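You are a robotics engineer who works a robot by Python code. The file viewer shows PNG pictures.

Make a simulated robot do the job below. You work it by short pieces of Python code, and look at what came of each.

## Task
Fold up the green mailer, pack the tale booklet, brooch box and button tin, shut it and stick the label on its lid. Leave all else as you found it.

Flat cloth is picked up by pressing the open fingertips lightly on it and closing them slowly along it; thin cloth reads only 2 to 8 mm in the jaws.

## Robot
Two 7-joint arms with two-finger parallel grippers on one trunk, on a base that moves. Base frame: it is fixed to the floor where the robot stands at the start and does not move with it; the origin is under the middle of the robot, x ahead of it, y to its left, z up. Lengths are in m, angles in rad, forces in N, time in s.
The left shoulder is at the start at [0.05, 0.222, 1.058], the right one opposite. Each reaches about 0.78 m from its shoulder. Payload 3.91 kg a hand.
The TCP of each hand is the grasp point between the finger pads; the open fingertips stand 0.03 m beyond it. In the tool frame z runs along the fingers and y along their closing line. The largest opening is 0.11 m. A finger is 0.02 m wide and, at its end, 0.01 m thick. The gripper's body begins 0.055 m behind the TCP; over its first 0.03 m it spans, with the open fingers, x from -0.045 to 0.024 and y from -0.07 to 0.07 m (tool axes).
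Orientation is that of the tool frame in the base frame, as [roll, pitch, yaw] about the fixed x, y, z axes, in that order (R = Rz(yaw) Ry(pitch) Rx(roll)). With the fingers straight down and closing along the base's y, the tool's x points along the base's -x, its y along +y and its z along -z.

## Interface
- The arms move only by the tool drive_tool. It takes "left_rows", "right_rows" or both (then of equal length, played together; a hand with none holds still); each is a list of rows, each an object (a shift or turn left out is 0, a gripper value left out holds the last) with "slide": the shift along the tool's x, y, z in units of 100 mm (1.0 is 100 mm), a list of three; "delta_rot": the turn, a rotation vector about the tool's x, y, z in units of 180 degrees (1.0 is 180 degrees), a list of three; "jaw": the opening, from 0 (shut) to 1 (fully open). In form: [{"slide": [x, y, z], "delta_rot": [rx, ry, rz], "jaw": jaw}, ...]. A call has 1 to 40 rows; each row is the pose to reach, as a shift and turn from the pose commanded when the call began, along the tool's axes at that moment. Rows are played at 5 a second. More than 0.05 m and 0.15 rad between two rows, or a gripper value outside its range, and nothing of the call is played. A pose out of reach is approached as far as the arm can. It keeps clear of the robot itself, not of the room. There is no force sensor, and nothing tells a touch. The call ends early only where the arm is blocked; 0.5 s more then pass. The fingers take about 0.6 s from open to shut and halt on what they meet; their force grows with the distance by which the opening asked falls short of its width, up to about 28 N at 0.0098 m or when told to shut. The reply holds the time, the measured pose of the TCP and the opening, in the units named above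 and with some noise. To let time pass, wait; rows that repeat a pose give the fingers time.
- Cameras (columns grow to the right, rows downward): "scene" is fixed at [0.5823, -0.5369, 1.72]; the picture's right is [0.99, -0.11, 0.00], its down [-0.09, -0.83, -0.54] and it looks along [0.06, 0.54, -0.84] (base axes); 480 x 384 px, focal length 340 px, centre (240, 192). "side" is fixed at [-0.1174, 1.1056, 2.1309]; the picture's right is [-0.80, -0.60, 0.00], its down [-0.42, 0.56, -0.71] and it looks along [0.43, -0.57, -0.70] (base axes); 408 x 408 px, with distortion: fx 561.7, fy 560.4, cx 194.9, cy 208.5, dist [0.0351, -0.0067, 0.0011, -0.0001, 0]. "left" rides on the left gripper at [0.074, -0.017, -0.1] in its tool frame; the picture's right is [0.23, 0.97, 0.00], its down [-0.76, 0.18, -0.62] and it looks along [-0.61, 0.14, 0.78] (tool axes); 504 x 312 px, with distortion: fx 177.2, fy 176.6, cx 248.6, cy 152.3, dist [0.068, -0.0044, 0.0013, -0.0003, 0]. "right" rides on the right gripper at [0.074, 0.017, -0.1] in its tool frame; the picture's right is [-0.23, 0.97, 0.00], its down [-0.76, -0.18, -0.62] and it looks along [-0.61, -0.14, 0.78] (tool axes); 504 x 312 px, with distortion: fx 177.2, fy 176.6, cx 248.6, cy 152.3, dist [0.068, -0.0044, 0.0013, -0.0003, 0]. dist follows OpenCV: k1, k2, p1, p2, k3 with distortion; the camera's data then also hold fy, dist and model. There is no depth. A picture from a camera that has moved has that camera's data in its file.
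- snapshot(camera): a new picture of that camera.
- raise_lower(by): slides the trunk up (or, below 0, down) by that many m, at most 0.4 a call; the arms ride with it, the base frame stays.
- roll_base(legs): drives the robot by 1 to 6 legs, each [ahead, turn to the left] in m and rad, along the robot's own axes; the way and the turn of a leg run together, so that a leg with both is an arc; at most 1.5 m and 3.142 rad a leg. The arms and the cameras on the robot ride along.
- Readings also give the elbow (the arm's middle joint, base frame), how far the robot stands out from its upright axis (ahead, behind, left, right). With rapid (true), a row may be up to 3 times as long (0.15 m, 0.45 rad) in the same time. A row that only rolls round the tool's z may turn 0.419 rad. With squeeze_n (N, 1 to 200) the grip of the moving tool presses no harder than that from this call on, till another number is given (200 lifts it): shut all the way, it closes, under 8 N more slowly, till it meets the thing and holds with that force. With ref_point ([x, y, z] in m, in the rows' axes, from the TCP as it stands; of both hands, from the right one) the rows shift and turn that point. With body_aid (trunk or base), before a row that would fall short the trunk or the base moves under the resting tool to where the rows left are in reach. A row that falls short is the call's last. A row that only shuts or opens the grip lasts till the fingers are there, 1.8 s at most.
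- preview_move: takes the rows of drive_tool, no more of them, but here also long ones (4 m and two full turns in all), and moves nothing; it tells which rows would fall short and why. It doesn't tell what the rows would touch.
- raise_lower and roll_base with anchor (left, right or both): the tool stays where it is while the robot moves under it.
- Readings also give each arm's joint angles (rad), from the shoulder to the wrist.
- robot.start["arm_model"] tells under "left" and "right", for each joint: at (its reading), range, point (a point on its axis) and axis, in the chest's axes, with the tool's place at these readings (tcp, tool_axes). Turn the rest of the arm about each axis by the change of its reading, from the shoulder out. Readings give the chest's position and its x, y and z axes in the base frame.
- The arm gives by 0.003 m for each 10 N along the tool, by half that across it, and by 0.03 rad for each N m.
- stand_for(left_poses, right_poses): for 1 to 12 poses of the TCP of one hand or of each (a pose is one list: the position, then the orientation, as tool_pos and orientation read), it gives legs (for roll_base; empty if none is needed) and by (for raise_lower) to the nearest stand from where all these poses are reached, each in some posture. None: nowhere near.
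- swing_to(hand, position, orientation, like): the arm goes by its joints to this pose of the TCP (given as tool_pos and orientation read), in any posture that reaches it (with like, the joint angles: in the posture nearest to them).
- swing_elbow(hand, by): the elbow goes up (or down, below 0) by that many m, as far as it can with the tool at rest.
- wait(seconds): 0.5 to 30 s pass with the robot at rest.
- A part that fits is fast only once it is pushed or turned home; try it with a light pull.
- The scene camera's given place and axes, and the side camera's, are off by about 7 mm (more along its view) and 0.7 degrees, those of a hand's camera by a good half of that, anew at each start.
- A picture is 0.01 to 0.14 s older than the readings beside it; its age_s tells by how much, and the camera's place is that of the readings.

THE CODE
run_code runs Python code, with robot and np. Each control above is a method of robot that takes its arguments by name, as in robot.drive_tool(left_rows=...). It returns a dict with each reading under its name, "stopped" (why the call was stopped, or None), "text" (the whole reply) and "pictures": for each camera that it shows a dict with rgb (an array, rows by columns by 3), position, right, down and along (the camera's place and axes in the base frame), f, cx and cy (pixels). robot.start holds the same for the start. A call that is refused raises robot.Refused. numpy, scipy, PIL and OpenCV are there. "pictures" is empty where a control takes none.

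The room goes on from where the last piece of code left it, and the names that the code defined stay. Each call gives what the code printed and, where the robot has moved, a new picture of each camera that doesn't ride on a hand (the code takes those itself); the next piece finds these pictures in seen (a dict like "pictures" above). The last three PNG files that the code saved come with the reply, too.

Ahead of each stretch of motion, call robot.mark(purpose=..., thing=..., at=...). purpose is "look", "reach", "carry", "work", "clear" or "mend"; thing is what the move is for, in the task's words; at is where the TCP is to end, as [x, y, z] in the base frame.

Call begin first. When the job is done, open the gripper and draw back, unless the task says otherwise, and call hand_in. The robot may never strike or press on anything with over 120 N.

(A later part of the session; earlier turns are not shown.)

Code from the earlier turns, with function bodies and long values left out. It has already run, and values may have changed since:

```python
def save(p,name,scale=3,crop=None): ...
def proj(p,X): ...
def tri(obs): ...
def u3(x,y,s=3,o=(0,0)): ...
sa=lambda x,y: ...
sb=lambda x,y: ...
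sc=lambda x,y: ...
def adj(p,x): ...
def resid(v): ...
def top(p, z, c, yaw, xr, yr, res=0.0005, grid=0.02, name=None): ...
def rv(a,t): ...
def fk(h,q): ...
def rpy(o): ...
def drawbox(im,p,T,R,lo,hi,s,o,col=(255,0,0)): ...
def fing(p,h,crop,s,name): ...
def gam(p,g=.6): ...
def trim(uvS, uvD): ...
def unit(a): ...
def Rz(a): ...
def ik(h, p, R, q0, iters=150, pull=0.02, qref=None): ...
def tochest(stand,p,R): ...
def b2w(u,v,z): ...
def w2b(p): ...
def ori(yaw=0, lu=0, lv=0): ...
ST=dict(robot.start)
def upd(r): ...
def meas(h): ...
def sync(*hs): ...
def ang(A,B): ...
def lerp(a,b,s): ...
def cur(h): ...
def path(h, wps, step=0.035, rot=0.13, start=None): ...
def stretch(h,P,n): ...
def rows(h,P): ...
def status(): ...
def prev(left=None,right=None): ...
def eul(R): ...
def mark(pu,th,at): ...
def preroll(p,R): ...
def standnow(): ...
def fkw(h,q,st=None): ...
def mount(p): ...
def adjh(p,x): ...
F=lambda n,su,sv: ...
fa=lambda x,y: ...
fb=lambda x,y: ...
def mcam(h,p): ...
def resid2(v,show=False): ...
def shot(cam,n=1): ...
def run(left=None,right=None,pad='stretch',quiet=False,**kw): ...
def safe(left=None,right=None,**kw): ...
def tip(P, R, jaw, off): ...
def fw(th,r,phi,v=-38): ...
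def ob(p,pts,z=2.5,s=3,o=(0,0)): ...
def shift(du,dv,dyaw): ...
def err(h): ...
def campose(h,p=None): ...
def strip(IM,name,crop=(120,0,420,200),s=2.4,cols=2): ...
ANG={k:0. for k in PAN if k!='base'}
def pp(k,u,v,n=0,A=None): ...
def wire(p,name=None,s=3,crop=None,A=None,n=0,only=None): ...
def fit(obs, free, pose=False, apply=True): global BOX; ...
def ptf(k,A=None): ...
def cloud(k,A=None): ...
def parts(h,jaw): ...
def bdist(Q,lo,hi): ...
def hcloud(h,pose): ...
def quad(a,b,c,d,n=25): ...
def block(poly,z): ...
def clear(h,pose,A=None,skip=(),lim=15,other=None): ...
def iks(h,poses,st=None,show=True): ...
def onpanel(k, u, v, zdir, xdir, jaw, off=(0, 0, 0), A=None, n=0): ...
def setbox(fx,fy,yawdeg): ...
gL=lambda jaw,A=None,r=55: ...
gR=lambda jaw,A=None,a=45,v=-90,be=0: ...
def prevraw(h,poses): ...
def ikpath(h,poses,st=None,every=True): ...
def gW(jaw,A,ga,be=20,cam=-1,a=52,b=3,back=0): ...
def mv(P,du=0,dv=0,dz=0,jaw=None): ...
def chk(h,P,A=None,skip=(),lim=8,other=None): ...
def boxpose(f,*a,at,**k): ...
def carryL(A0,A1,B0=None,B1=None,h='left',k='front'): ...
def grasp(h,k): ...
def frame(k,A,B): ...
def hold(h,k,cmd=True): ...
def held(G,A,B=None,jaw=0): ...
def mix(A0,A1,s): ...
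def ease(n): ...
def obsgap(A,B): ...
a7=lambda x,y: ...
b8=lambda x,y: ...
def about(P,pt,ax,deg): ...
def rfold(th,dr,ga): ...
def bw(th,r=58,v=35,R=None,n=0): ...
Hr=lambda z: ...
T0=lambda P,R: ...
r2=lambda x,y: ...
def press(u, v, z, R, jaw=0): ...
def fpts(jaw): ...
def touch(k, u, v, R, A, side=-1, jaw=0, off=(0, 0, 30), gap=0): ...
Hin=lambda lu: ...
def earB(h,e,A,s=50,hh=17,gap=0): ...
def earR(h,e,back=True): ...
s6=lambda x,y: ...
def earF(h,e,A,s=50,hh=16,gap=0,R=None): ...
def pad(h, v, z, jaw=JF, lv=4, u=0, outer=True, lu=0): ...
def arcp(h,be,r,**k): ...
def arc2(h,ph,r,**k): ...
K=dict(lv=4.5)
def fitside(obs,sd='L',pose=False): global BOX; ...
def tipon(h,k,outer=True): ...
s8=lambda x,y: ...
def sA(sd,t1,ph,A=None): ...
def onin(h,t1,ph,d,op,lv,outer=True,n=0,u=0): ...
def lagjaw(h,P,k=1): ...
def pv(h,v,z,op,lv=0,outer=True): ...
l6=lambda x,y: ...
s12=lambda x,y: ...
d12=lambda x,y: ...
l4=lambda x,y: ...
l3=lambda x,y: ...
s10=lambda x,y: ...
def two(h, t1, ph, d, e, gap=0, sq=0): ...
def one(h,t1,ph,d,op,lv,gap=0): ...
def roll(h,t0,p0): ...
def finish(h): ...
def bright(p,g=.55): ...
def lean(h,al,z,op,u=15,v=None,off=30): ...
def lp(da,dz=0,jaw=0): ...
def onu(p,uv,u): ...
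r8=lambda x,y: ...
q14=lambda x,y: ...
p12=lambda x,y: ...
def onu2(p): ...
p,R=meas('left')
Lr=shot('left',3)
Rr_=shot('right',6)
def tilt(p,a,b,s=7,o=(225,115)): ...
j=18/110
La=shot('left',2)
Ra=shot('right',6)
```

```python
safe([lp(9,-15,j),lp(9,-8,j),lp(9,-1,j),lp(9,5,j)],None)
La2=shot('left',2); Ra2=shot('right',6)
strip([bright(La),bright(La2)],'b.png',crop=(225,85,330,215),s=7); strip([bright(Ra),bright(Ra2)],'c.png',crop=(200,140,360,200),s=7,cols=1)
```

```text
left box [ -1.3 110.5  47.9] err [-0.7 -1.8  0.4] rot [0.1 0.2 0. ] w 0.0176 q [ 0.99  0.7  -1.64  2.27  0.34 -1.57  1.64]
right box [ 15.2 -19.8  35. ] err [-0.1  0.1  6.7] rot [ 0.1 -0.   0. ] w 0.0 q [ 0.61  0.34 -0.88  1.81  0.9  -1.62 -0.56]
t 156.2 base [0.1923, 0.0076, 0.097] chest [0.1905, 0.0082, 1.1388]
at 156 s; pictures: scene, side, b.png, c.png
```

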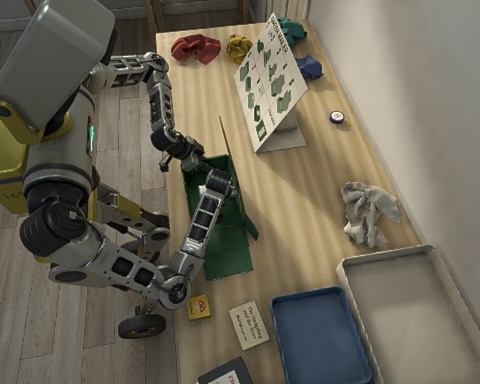

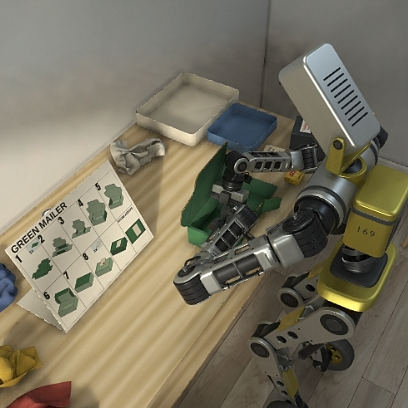

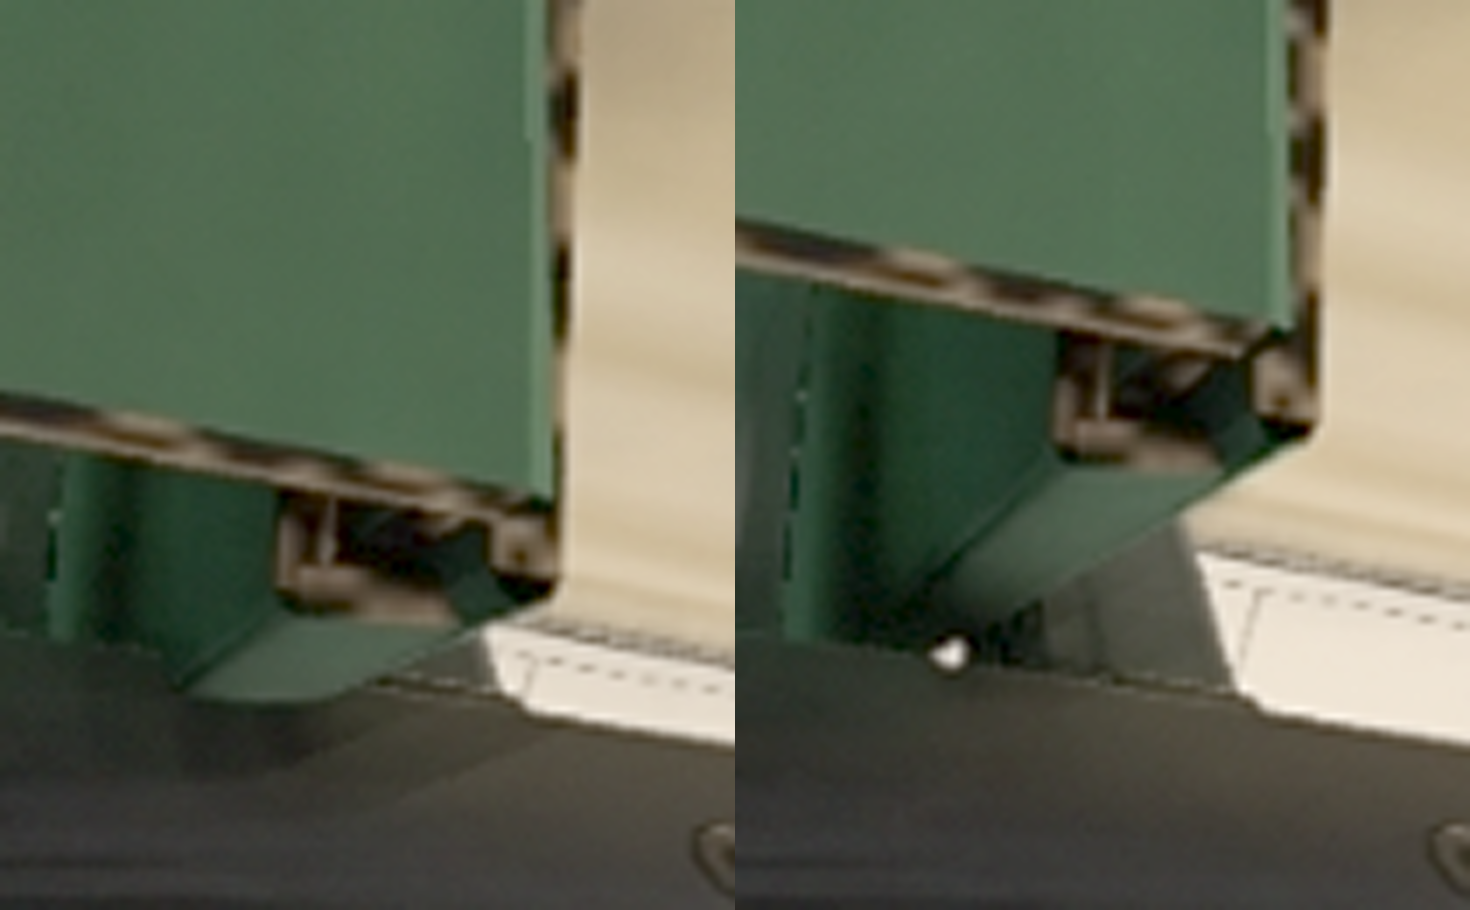

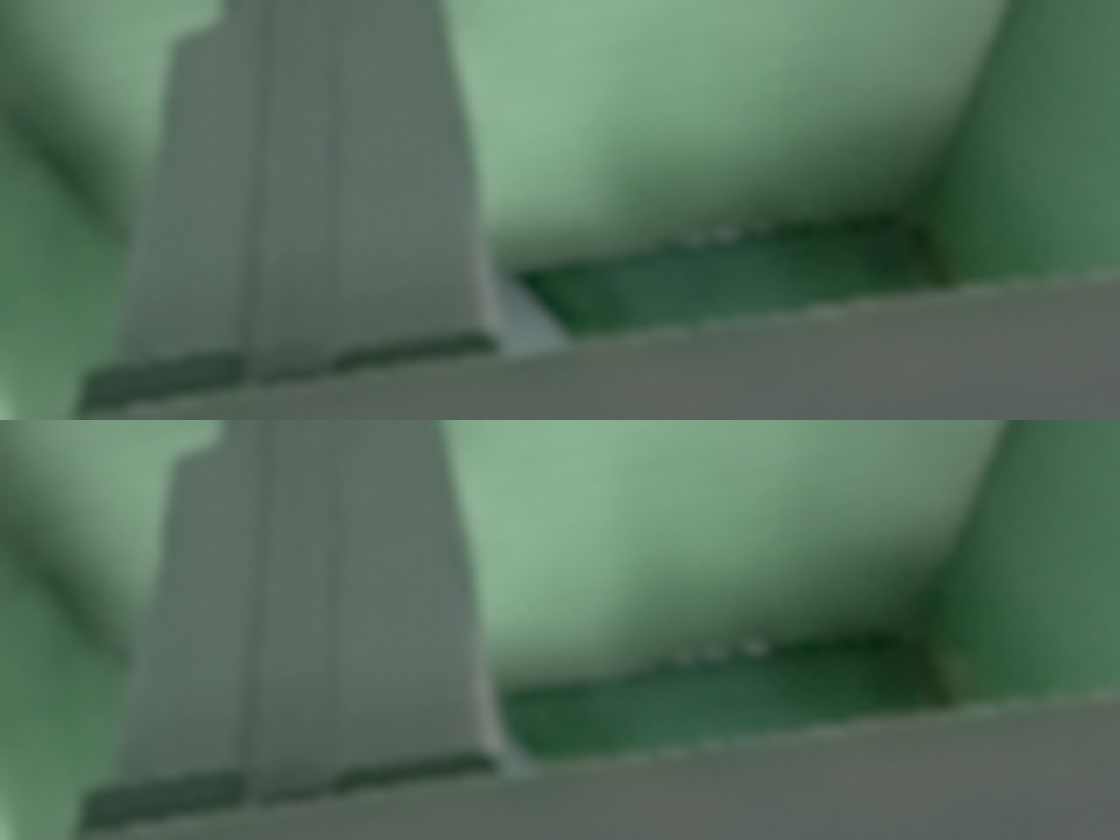

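```python
S=shot('scene',5); D=shot('side',5); R_=shot('right',3)
ANG.update(sA('L',89,180)); ANG.update(back=87,lid=12,front=86,eFL=90,eBL=90)
wire(S,'a.png',7,(165,105,285,290)); wire(D,'b.png',7,(160,130,290,280)); wire(R_,'c.png',2)
```

```text
at 156 s; pictures: a.png, b.png, c.png
```

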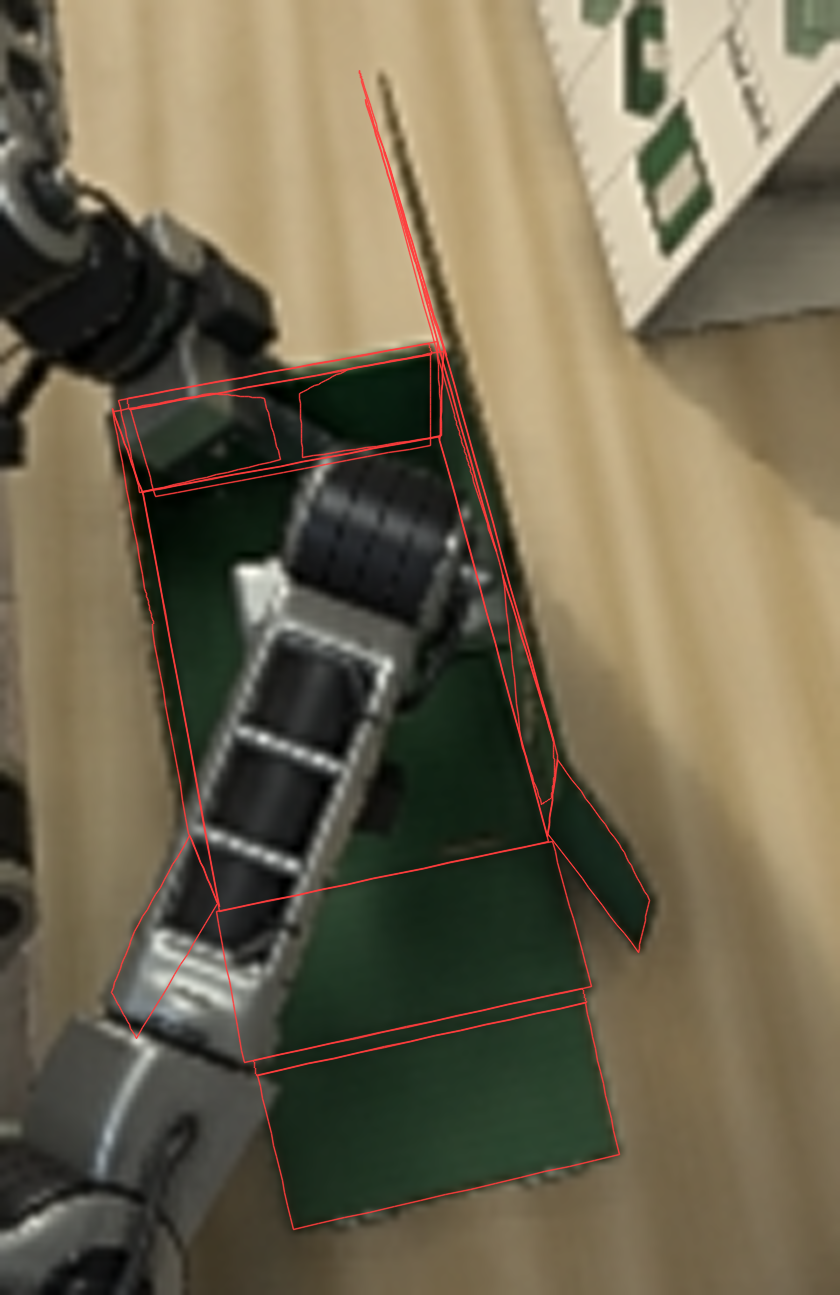

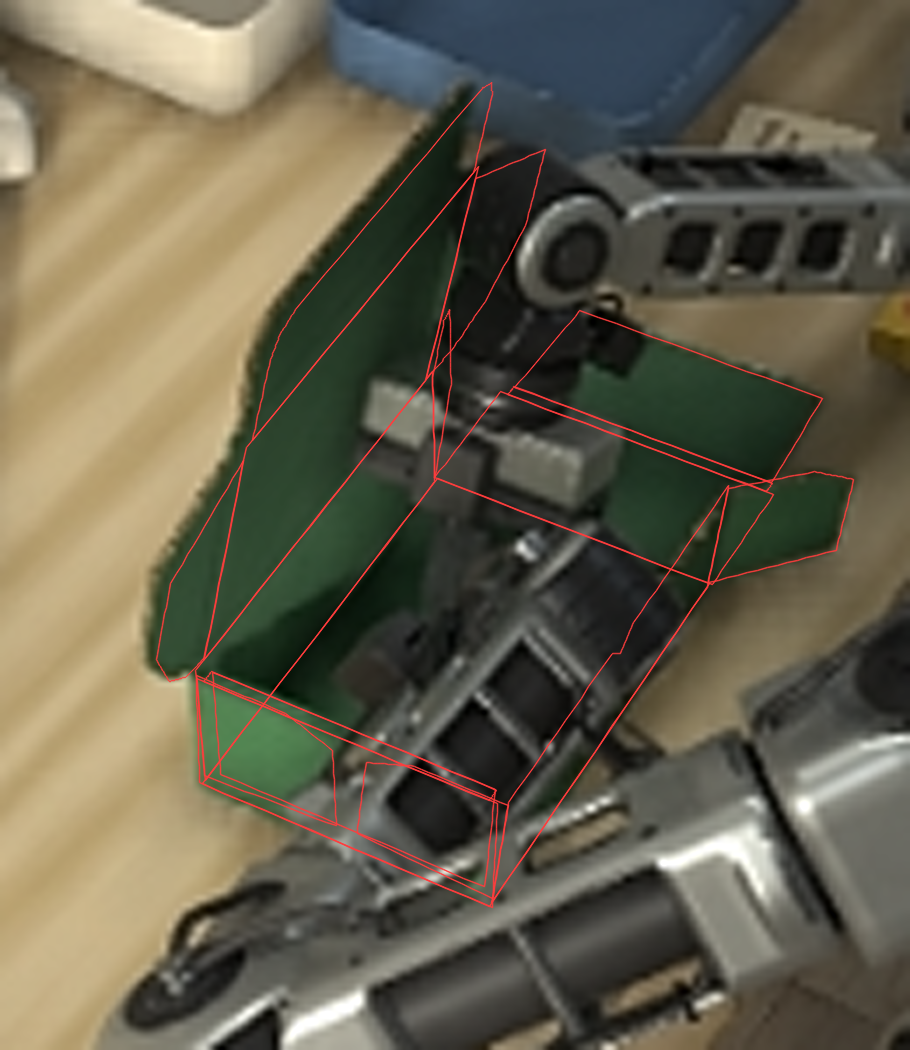

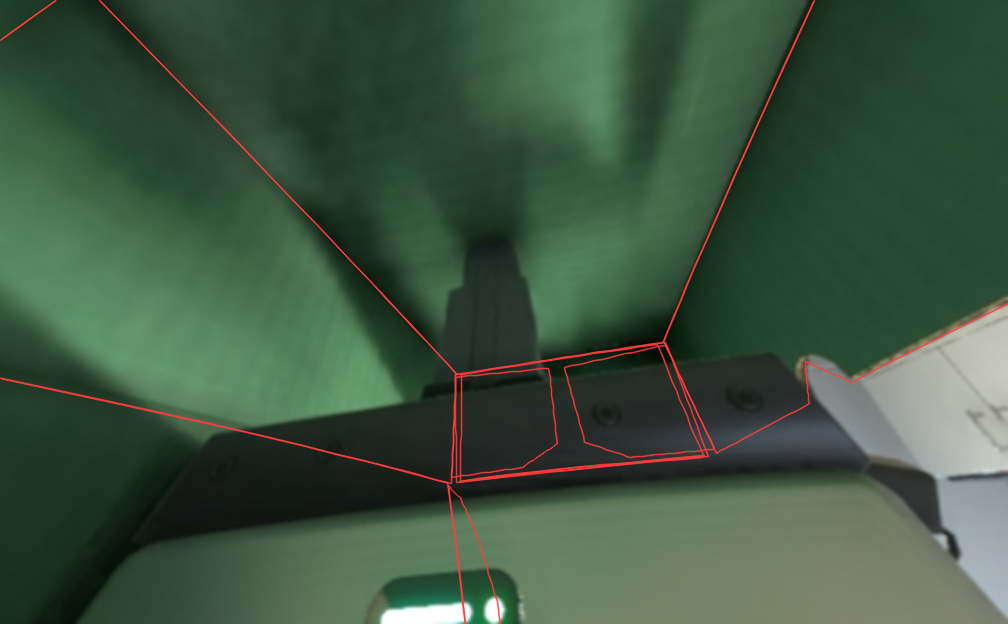

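```python
ANG.update(back=86,lid=10,front=86.5)
Afree=dict(ANG,back=88,lid=17); Aheld=dict(ANG,back=85.5,lid=0)
HL=lambda lu,z=-2.8,jaw=0:press(40,25,z,ori(0,lu,-20),jaw)
Lw=[tip((14,111,50),ori(0,31,0),26/110,(0,0,30)),tip((14,111,88),ori(0,24,-4),26/110,(0,0,30)),tip((24,70,88),ori(0,21,-12),.1,(0,0,30)),press(36,30,45,ori(0,18,-20)),HL(15,10)]
PL=path('left',Lw+[HL(14)+(.007,)],step=.024)+[HL(l) for l in (9,4,0,-3)]
E0r=earB('right',-21,Aheld,s=48,hh=25,gap=12)
Rw=[press(15,-11,-1,ori(90,7,20)),press(14,-11,2,ori(90,14,20)),press(6,-20,24,ori(90,22,20)),press(-8,-70,46,ori(90,27,22)),press(-5,-165,50,ori(90,24,28)),T0((45,-205,52),ori(90,12,33)),T0((115,-203,38),ori(90,4,34)),T0((135,-175,25),ori(90,3,34)),E0r]
PR=path('right',Rw,step=.035)
print(len(PL),len(PR))
n=max(len(PL),len(PR)); PL=stretch('left',PL,n); PR=stretch('right',PR,n)
for i in range(n):
    A=ANG if i<2 else Afree if i<n-4 else Aheld
    print(i,np.round(w2b(PL[i][0])),clear('left',PL[i],A,skip=('base',),lim=8,other=PR[i]),np.round(w2b(PR[i][0])),clear('right',PR[i],A,skip=('base',),lim=10))
q=ikpath('left',Lw[1::2]+[HL(-3)]); q=ikpath('right',Rw[2::2])
```

```text
15 14
0 [ -1. 111.  69.] ['f+/sideL 7', 'g+/sideL 7', 'f+/stripL 7', 'g+/stripL 7'] [ 11. -21.  31.] ['body/lid 4', 'table -2']
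1 [ -0. 112.  91.] ['f+/sideL 8', 'f+/stripL 8'] [  7. -22.  35.] ['body/front 3', 'table 2']
2 [  2. 113. 113.] [] [ -3. -28.  51.] ['body/front 1']
3 [  8.  94. 115.] [] [-12. -51.  65.] []
4 [ 14.  74. 113.] [] [-19. -79.  74.] []
5 [19. 60. 98.] ['box/lid 8'] [ -20. -110.   78.] []
6 [25. 45. 83.] ['box/lid 6'] [ -19. -141.   80.] []
7 [29. 38. 63.] ['box/lid 5'] [ -13. -171.   80.] []
8 [32. 35. 42.] ['box/lid 5', 'wrist/lid 7', 'wrist/tuck 7', 'body/eFL 6', 'body/eBL 5', 'body/sideL -2', 'body/stripL -5', 'body/inL -5'] [   4. -194.   79.] []
9 [32. 35. 36.] ['box/lid 6', 'wrist/lid 7', 'wrist/tuck 7', 'body/eFL 3', 'body/eBL -1', 'body/sideL -4', 'body/stripL -10', 'body/inL -10', 'table 2'] [  30. -211.   77.] []
10 [33. 35. 29.] ['box/lid 6', 'wrist/lid 7', 'wrist/tuck 7', 'body/eFL 3', 'body/eBL -7', 'body/sideL -7', 'body/stripL -13', 'body/inL -13', 'table -4'] [  58. -221.   73.] []
11 [35. 35. 29.] ['body/eBL -9', 'body/sideL -7', 'body/stripL -13', 'body/inL -13', 'table -4'] [  88. -220.   67.] []
12 [38. 35. 29.] ['box/back 8', 'box/lid 2', 'body/eBL -10', 'body/sideL -7', 'body/stripL -13', 'body/inL -13', 'table -4'] [ 117. -214.   60.] []
13 [40. 35. 28.] ['box/back 5', 'box/lid -5', 'wrist/lid 1', 'body/eBL -10', 'body/sideL -7', 'body/stripL -13', 'body/inL -13', 'wrist/wL 1', 'table -4'] [ 133. -190.   50.] []
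14 [42. 35. 28.] ['box/back 4', 'box/lid -10', 'wrist/lid -6', 'wrist/tuck -4', 'body/eBL -10', 'body/sideL -7', 'body/stripL -13', 'body/inL -13', 'wrist/wL -6', 'table -4'] [ 130. -159.   47.] []
left [  2. 113. 115.] [ 1.22  0.76 -1.5   2.32  0.85 -1.55  1.58] err 0.000 elbow [0.41 0.45 1.06]
left [27. 40. 77.] [ 1.12  0.65 -1.49  2.08  0.88 -1.21  1.55] err 0.000 elbow [0.43 0.42 1.03]
left [42. 35. 28.] [ 1.09  0.54 -1.46  1.7   1.34 -1.19  1.12] err 0.000 elbow [0.44 0.39 1.02]
right [ -5. -30.  56.] [ 0.64  0.53 -1.13  2.15  0.56 -1.43 -0.22] err 0.000 elbow [ 0.44 -0.33  0.93]
right [ -17. -178.   81.] [ 0.53  1.21 -0.96  2.33  0.93 -0.89 -0.41] err 0.000 elbow [ 0.36 -0.47  1.04]
right [ 113. -220.   63.] [ 0.87  0.85 -0.97  1.46  1.65 -1.25 -1.19] err 0.000 elbow [ 0.45 -0.4   1.01]
right [ 130. -159.   47.] [ 0.92  0.69 -1.04  1.38  1.58 -1.21 -1.12] err 0.000 elbow [ 0.48 -0.36  1.  ]
at 156 s; pictures: none, as the robot has not moved
```

```python
HL=lambda lu,z=-2.8,jaw=0:press(41,47,z,ori(0,lu,-1),jaw)
Lw=[tip((14,111,50),ori(0,31,0),26/110,(0,0,30)),tip((14,111,88),ori(0,24,-1),26/110,(0,0,30)),tip((24,72,88),ori(0,21,-1),.1,(0,0,30)),press(36,50,45,ori(0,17,-1)),HL(13,10)]
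PL=path('left',Lw+[HL(12)+(.007,)],step=.024)+[HL(l) for l in (8,4,1,-1.5)]
PR=path('right',Rw,step=.035)
n=max(len(PL),len(PR)); PL=stretch('left',PL,n); PR=stretch('right',PR,n)
for i in range(n):
    A=ANG if i<2 else Afree if i<n-4 else Aheld
    print(i,np.round(w2b(PL[i][0])),clear('left',PL[i],A,skip=('base',),lim=8,other=PR[i]))
mark('reach','floor and back right ear of the green mailer',E0r[0])
safe(PL,PR)
ANG.update(back=86,lid=3)
S=shot('scene',4); L=shot('left',3); R_=shot('right',3); D=shot('side',4)
wire(S,'a.png',6,(150,90,300,290)); wire(L,'b.png',2); wire(R_,'c.png',2)
```

```text
0 [ -1. 111.  71.] ['f+/sideL 7', 'g+/sideL 7', 'f+/stripL 7', 'g+/stripL 7']
1 [  0. 111.  95.] ['f+/sideL 8', 'f+/stripL 8']
2 [  3. 109. 115.] []
3 [  9.  86. 116.] []
4 [ 16.  68. 108.] []
5 [23. 57. 88.] ['box/lid 6']
6 [29. 50. 67.] ['box/lid 3', 'wrist/lid 7', 'wrist/tuck 7']
7 [34. 48. 44.] ['box/lid 1', 'wrist/lid 2', 'wrist/tuck -0']
8 [34. 48. 35.] ['box/lid 1', 'wrist/lid 1', 'wrist/tuck -2', 'table 3']
9 [35. 48. 28.] ['box/lid 1', 'wrist/lid 0', 'wrist/tuck -3', 'body/sideL 3', 'body/stripL 4', 'body/inL 3', 'table -3']
10 [37. 48. 28.] ['box/lid 8', 'body/sideL 5', 'body/stripL 5', 'body/inL 5', 'table -3']
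11 [39. 48. 28.] ['box/lid 1', 'body/sideL 7', 'body/stripL 7', 'body/inL 7', 'table -3']
12 [40. 48. 27.] ['box/lid -4', 'wrist/lid 4', 'body/sideL 8', 'body/stripL 8', 'body/inL 8', 'table -3']
13 [42. 48. 27.] ['box/lid -8', 'wrist/lid -2', 'wrist/tuck 2', 'body/sideL 8', 'body/stripL 8', 'body/inL 8', 'table -3']
left box [43.2 46.7 34.4] err [ 1.4 -0.8  7.1] rot [-0.  -1.1  0.2] w 0.0001 q [ 1.09  0.4  -1.41  1.67  1.14 -1.56  1.26]
right box [ 128.  -158.7   43.8] err [-2.4  0.2 -3. ] rot [ 0.  -0.1 -0.1] w 0.0 q [ 0.76  0.6  -0.76  1.39  1.4  -1.36 -1.13]
t 159.9 base [0.1924, 0.0076, 0.097] chest [0.1902, 0.0086, 1.1388]
at 160 s; pictures: scene, side, a.png, b.png, c.png
```

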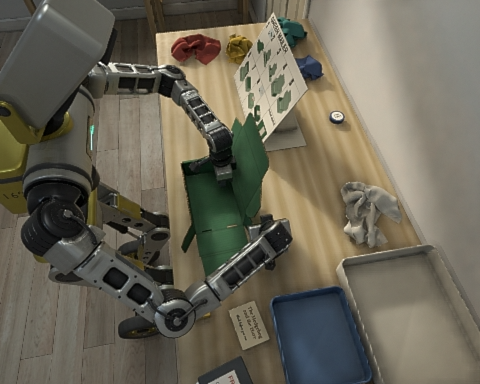

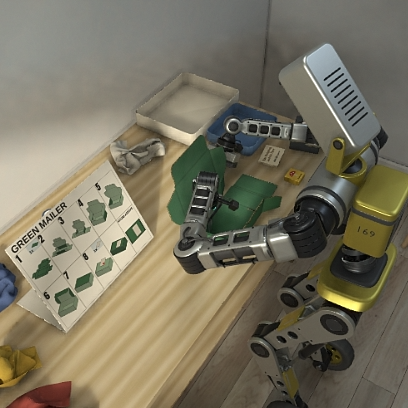

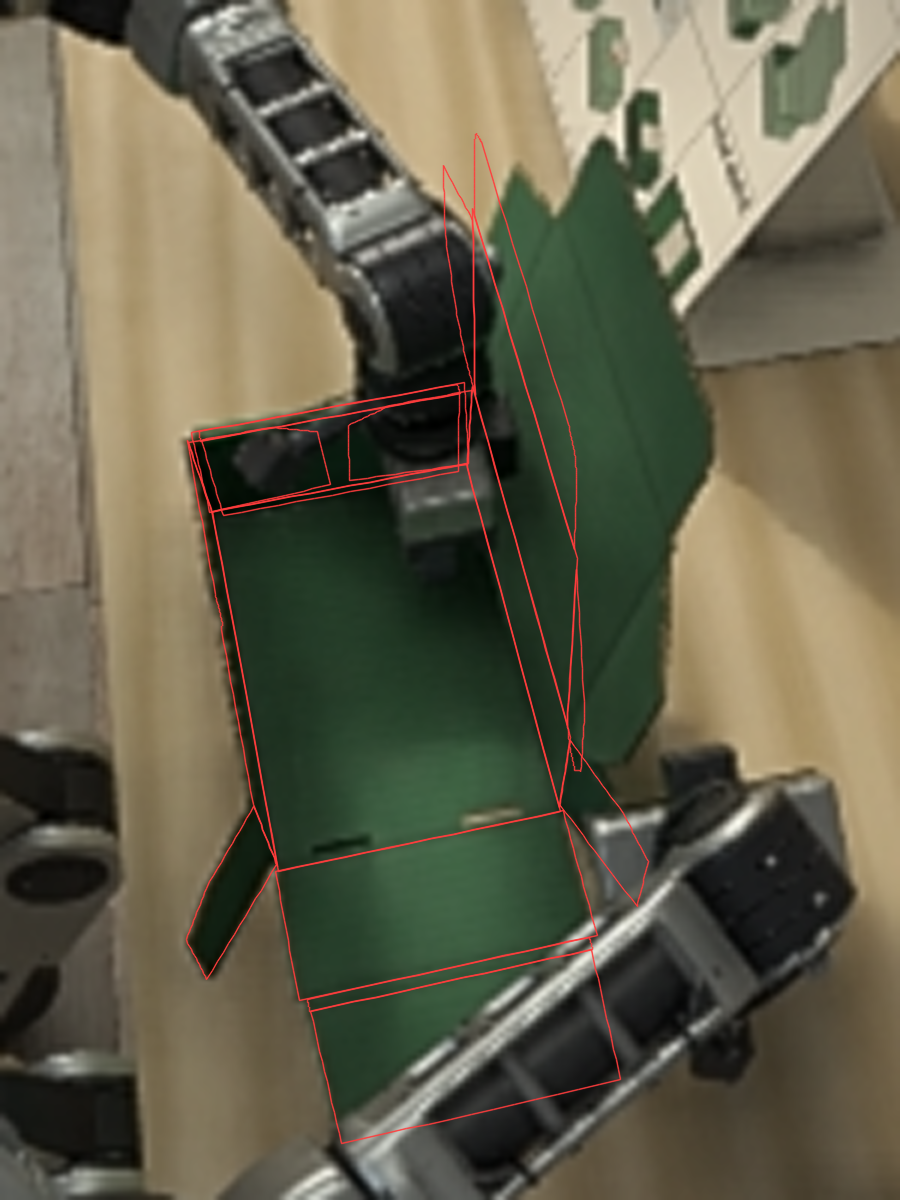

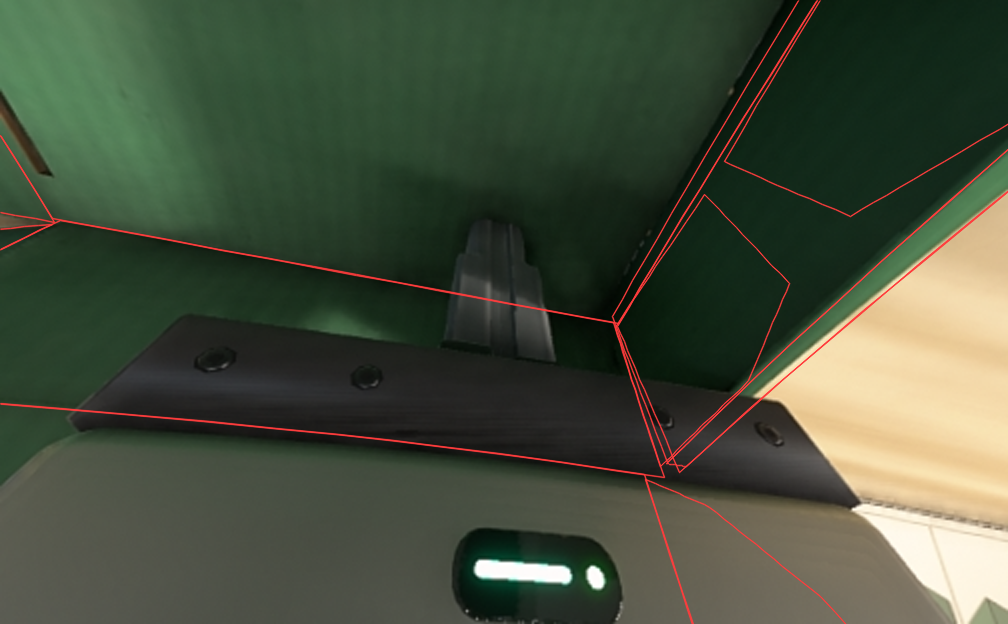

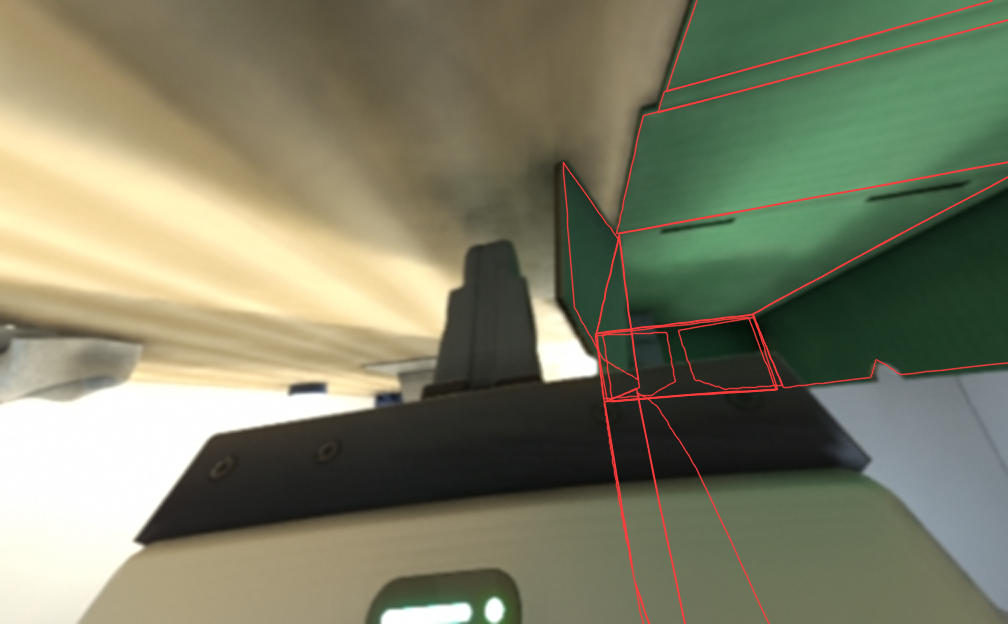

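```python
AH=dict(ANG,back=85,lid=0,eBR=-22); ANG.update(AH)
es=np.r_[-17,np.linspace(0,162,13)]
PR=[earB('right',e,AH,hh=np.interp(e,[-20,40],[24,16])) for e in es]
PR=path('right',[x+(.016,) for x in PR])
PL=[HL(0),HL(1.5),HL(2.5)]; PL+=[PL[-1]]*(len(PR)-3)
chk('right',PR,AH,skip=('eBR',),lim=7,other=PL)
mark('work','back right ear of the green mailer',PR[-1][0])
safe(PL,PR,quiet=True); R1=shot('right',1); print(err('right'),err('left'))
es=[148,132,115,98,82,68]
Rs=[ori(np.interp(i,[0,5],[57,45]),np.interp(i,[0,5],[28,17]),24) for i in range(6)]
PR=[touch('eBR',73.5+18,-112.5-52,R,dict(AH,eBR=e)) for e,R in zip(es,Rs)]
mark('clear','back right ear of the green mailer',PR[-1][0])
safe(None,PR)
ANG.update(eBR=85)
S=shot('scene',3); R_=shot('right',2); L=shot('left',2)
wire(S,'a.png',6,(150,90,300,290)); wire(R_,'b.png',2); wire(L,'c.png',2)
```

```text
(array([ 0.5, -2.7, -1.6]), array([-0.1 ,  0.17, -0.17])) (array([ 1.4, -0.8,  6.6]), array([-0.06, -0.19,  0.09]))
left box [41.1 46.7 34. ] err [ 1.4 -0.8  6.6] rot [-0.1 -0.2 -0. ] w 0.0001 q [ 1.08  0.41 -1.43  1.72  1.08 -1.55  1.3 ]
right box [  21.4 -155.2   48.3] err [-1.4 -0.2 -1.1] rot [ 0.1  0.2 -0.1] w 0.0 q [ 0.33  0.77 -0.6   2.09  0.92 -1.32  0.06]
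t 164.9 base [0.1923, 0.0076, 0.097] chest [0.1904, 0.0085, 1.1388]
at 165 s; pictures: scene, side, a.png, b.png, c.png
```

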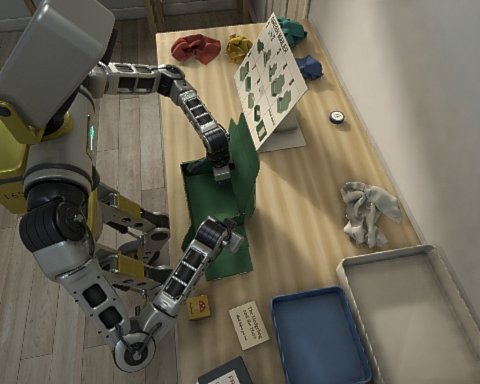

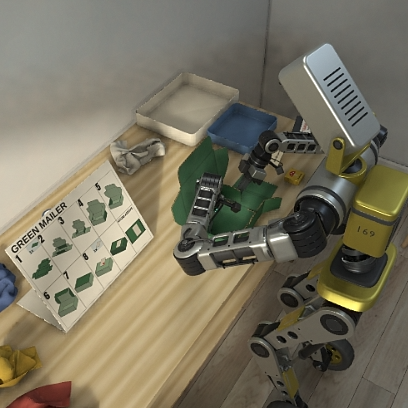

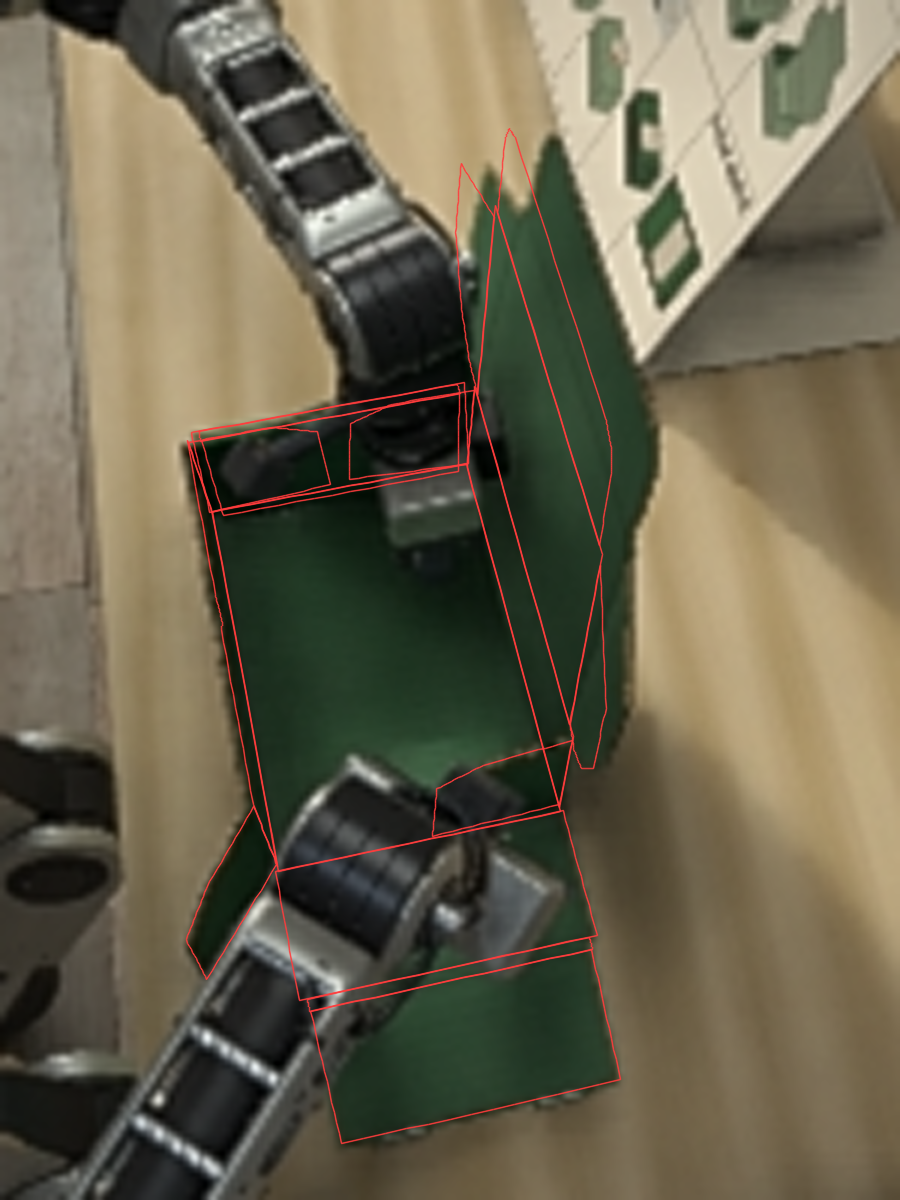

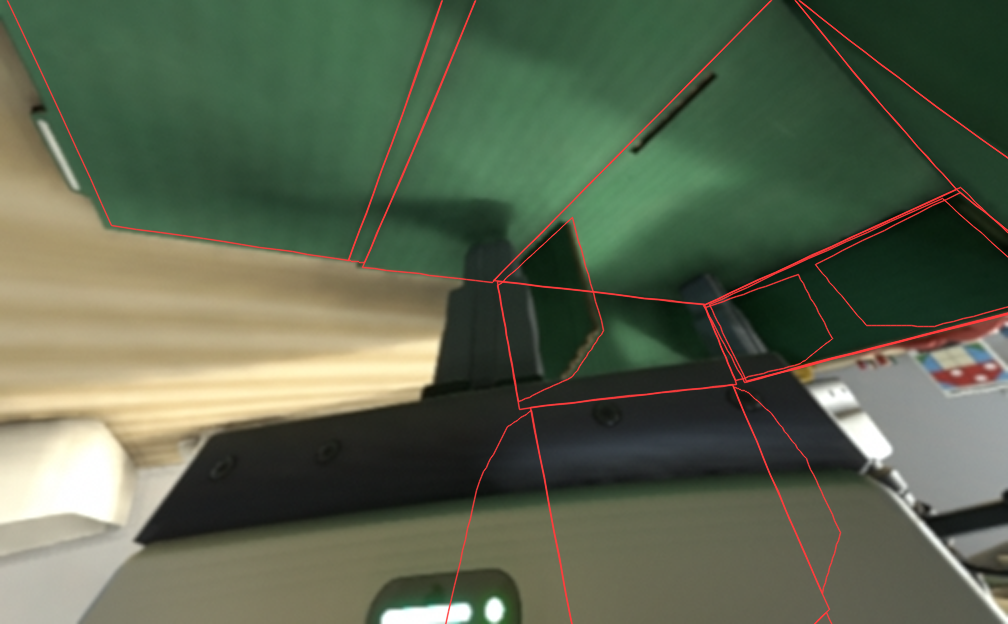

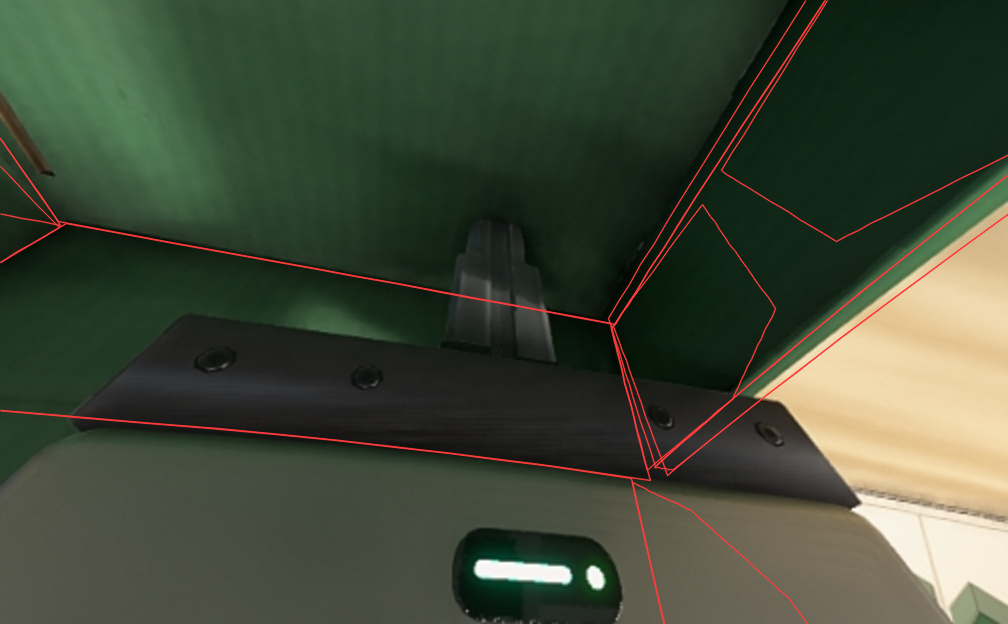

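```python
ANG.update(back=85,lid=-5,front=86); AF=dict(ANG)
F0=earF('right',-39,ANG,hh=24,gap=11)
Rw=[T0((-30,-160,62),ori(35,6,20)),T0((-95,-148,86),ori(25,-6,16)),mv(F0,4,-8,50)]
es=np.linspace(-37,164,15)
SW=[earF('right',e,AF,hh=np.interp(e,[-35,30],[22,15])) for e in es]
PR=path('right',Rw+[F0+(.022,)]+[x+(.015,) for x in SW],step=.03)
print(len(PR)); chk('right',PR,ANG,skip=('eFR',),lim=9,other=[cur('left')]); chk('right',PR[:8],ANG,lim=8)
q=ikpath('right',Rw+[F0]+SW[::4]); prev(None,PR)
```

```text
23
right [ -33. -170.   90.] [ 0.49  0.93 -0.68  2.24  1.19 -1.49  0.36] err 0.000 elbow [ 0.39 -0.43  0.98]
right [ -92. -156.  115.] [ 0.77  0.99 -0.95  2.35  1.43 -1.57  0.73] err 0.000 elbow [ 0.42 -0.43  1.02]
right [-133. -138.   99.] [ 0.88  0.97 -1.18  2.42  1.4  -1.52  0.96] err 0.000 elbow [ 0.43 -0.43  1.03]
right [-137. -130.   49.] [ 0.85  0.95 -1.36  2.35  1.25 -1.39  0.94] err 0.000 elbow [ 0.43 -0.42  1.02]
right [-127. -139.   48.] [ 0.87  0.98 -1.36  2.33  1.28 -1.37  0.89] err 0.000 elbow [ 0.43 -0.43  1.02]
right [ -70. -174.   46.] [ 0.92  1.06 -1.33  2.18  1.36 -1.28  0.87] err 0.000 elbow [ 0.42 -0.44  1.04]
right [ -26. -144.   48.] [ 0.97  0.91 -1.33  2.04  1.37 -1.28  1.02] err 0.000 elbow [ 0.45 -0.41  1.03]
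right [-27. -95.  48.] [ 1.02  0.75 -1.38  1.98  1.37 -1.31  1.11] err 0.000 elbow [ 0.48 -0.38  1.02]
every row is in reach
at 165 s; pictures: scene, side
```

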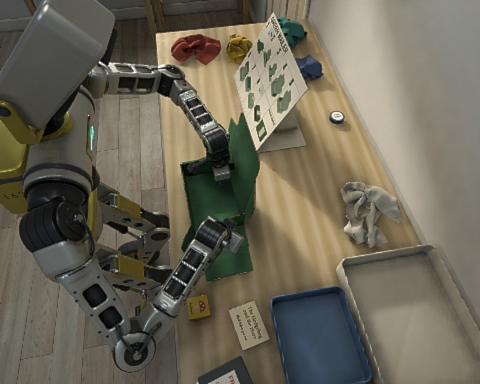

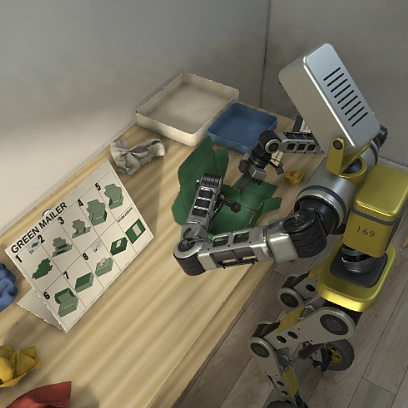

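```python
PR+=[earF('right',166,AF,hh=15)]
mark('work','front right ear of the green mailer',PR[-1][0])
safe(None,PR,quiet=True); R1=shot('right',1); print(err('right'),err('left'))
PR=[earF('right',e,AF,s=52,hh=17) for e in (150,131,112,92,72)]
PR+=path('right',[pad('right',225,22,jaw=.35,lv=11,u=-14),pad('right',269,12,**K)],start=PR[-1],step=.026)
mark('reach','right side flap of the green mailer',PR[-1][0])
safe(None,PR)
ANG.update(eFR=83)
S=shot('scene',3); R_=shot('right',4)
wire(S,'a.png',6,(150,150,300,300)); wire(R_,'b.png',4,(130,10,400,200),n=1.2)
```

```text
(array([-1.3,  0.8, -1.2]), array([ 0.03,  0.02, -0.18])) (array([ 1.4, -0.9,  6.6]), array([-0.06, -0.19, -0.03]))
left box [41.1 46.6 34. ] err [ 1.4 -0.9  6.6] rot [-0.1 -0.2 -0. ] w 0.0001 q [ 1.08  0.41 -1.43  1.71  1.08 -1.55  1.3 ]
right box [  -1.8 -237.4   42.2] err [-1.8  0.1 -2.4] rot [-0.2  0.3 -0.2] w 0.0679 q [ 0.56  0.9  -0.77  1.99  1.08 -1.67  0.79]
t 173.0 base [0.1924, 0.0076, 0.097] chest [0.1904, 0.0085, 1.1392]
at 173 s; pictures: scene, side, a.png, b.png
```

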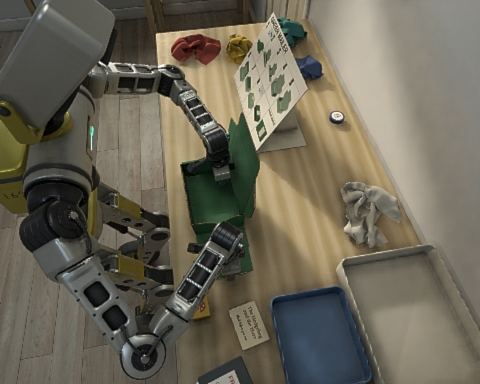

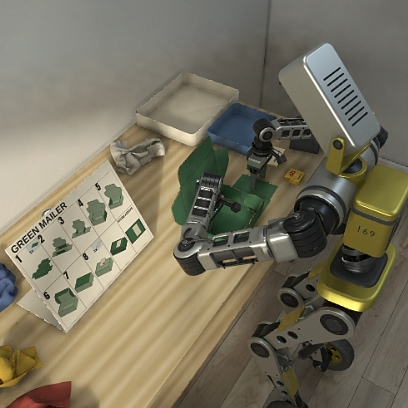

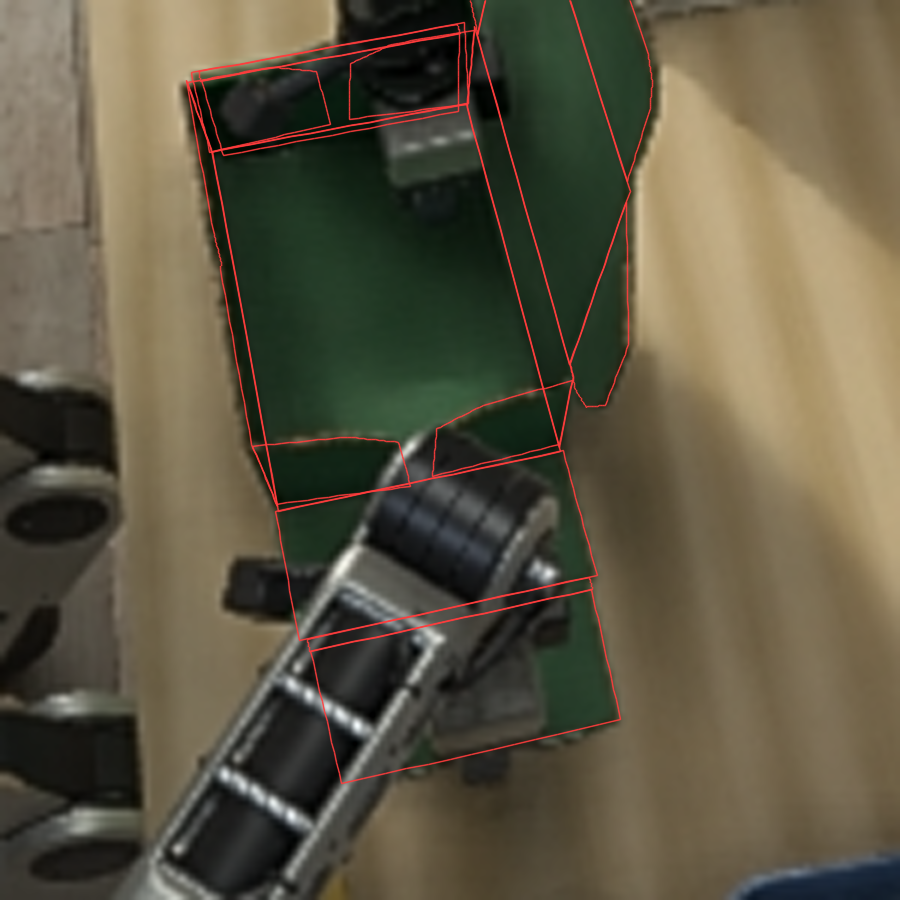

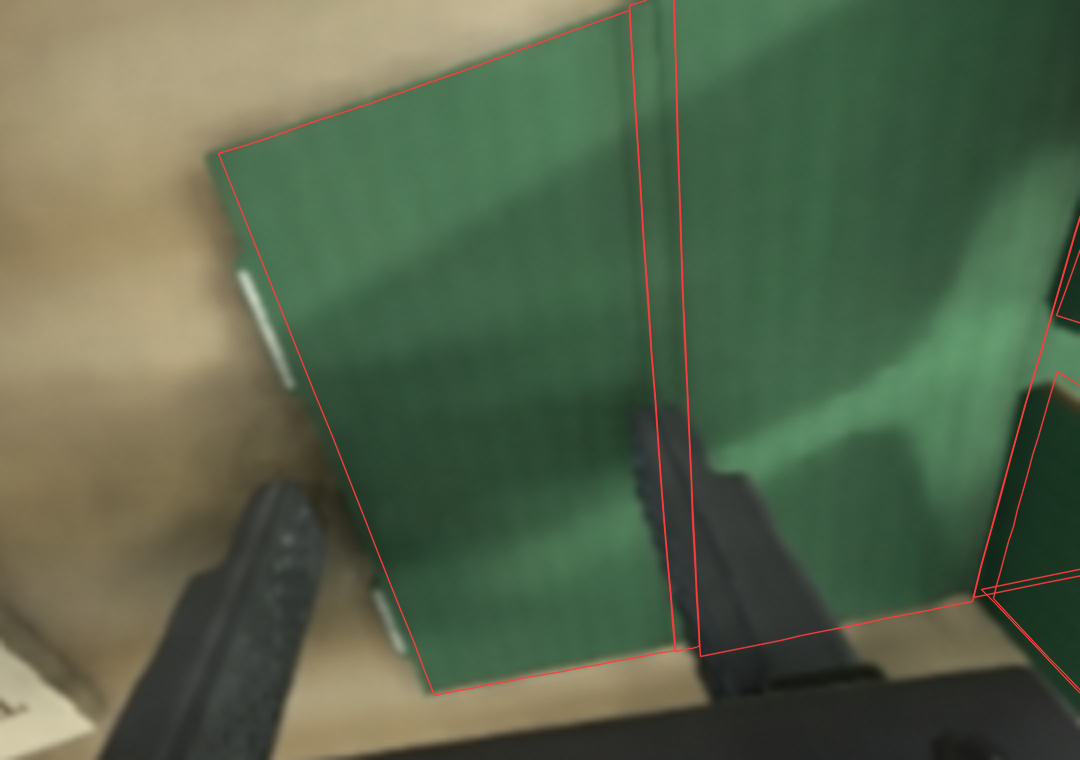

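```python
o=(130,10)
print(ob(R_,[(205,157),(240,245),(300,395),(335,480),(375,570),(428,695),(620,60),(660,60),(1050,303),(1022,395)],2.6,4,o))
p,R=meas('right'); w=ST['right_grip_width']/2
for x in (10,-10): print(np.round((proj(R_,p+R@np.array([x/1000,w,.03]))[0]-o+.5)*4-.5),np.round((proj(R_,p+R@np.array([x/1000,-w,.03]))[0]-o+.5)*4-.5))
```

```text
[[ -67.7 -263.5    2.6]
 [ -54.2 -263.7    2.6]
 [ -25.7 -264.2    2.6]
 [  -5.2 -264.2    2.6]
 [  21.  -263.5    2.6]
 [  67.4 -262.9    2.6]
 [ -64.8 -194.9    2.6]
 [ -63.2 -188.6    2.6]
 [  -4.8 -115.7    2.6]
 [  14.9 -116.1    2.6]]
[628. 407.] [299. 475.]
[636. 492.] [332. 550.]
at 173 s; pictures: none, as the robot has not moved
```

```python
shift(0,-2.2,0)
PR=[pad('right',268,6,**K),pad('right',267,1.5,**K),pad('right',265,-.9,**K),pad('right',260,-.9,**K),pad('right',255.8,-.9,**K)]
PR+=[arc2('right',a,r,**K) for a,r in [(0,64.8),(2,64.5),(4.5,64.5),(8,64.5),(13,64.5)]]
mark('work','right side flap of the green mailer',arc2('right',52,64,**K)[0])
safe(None,PR,quiet=True,squeeze_n=200); e=err('right'); print(e,ST['right_grip_width'],err('left')); IM=[shot('right')]
if ST['right_grip_width']>.0688 or e[1][0]<-.6:
    safe(None,[arc2('right',a,r,**K) for a,r in [(19,64.5),(26,64.5),(34,64.3),(43,64),(52,64)]]); IM.append(shot('right'))
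strip(IM,'a.png',crop=(130,0,400,200),s=2.6)
```

```text
(array([-1.4, -6.5, -1.8]), array([-1.37,  0.46, -0.49])) 0.0698 (array([ 1.5, -0.6,  6.6]), array([-0.06, -0.19, -0.03]))
left box [41.2 49.3 34. ] err [ 1.5 -0.4  6.6] rot [ 0.1 -0.3  0.1] w 0.0001 q [ 1.08  0.41 -1.43  1.71  1.08 -1.55  1.3 ]
right box [  -0.4 -199.3   81.3] err [-0.4 -1.7 -0.9] rot [-1.1  0.3 -0.4] w 0.0686 q [ 0.67  0.79 -0.78  2.04  1.1  -1.82  0.92]
t 176.8 base [0.1924, 0.0078, 0.097] chest [0.1903, 0.0084, 1.1391]
at 177 s; pictures: scene, side, a.png
```

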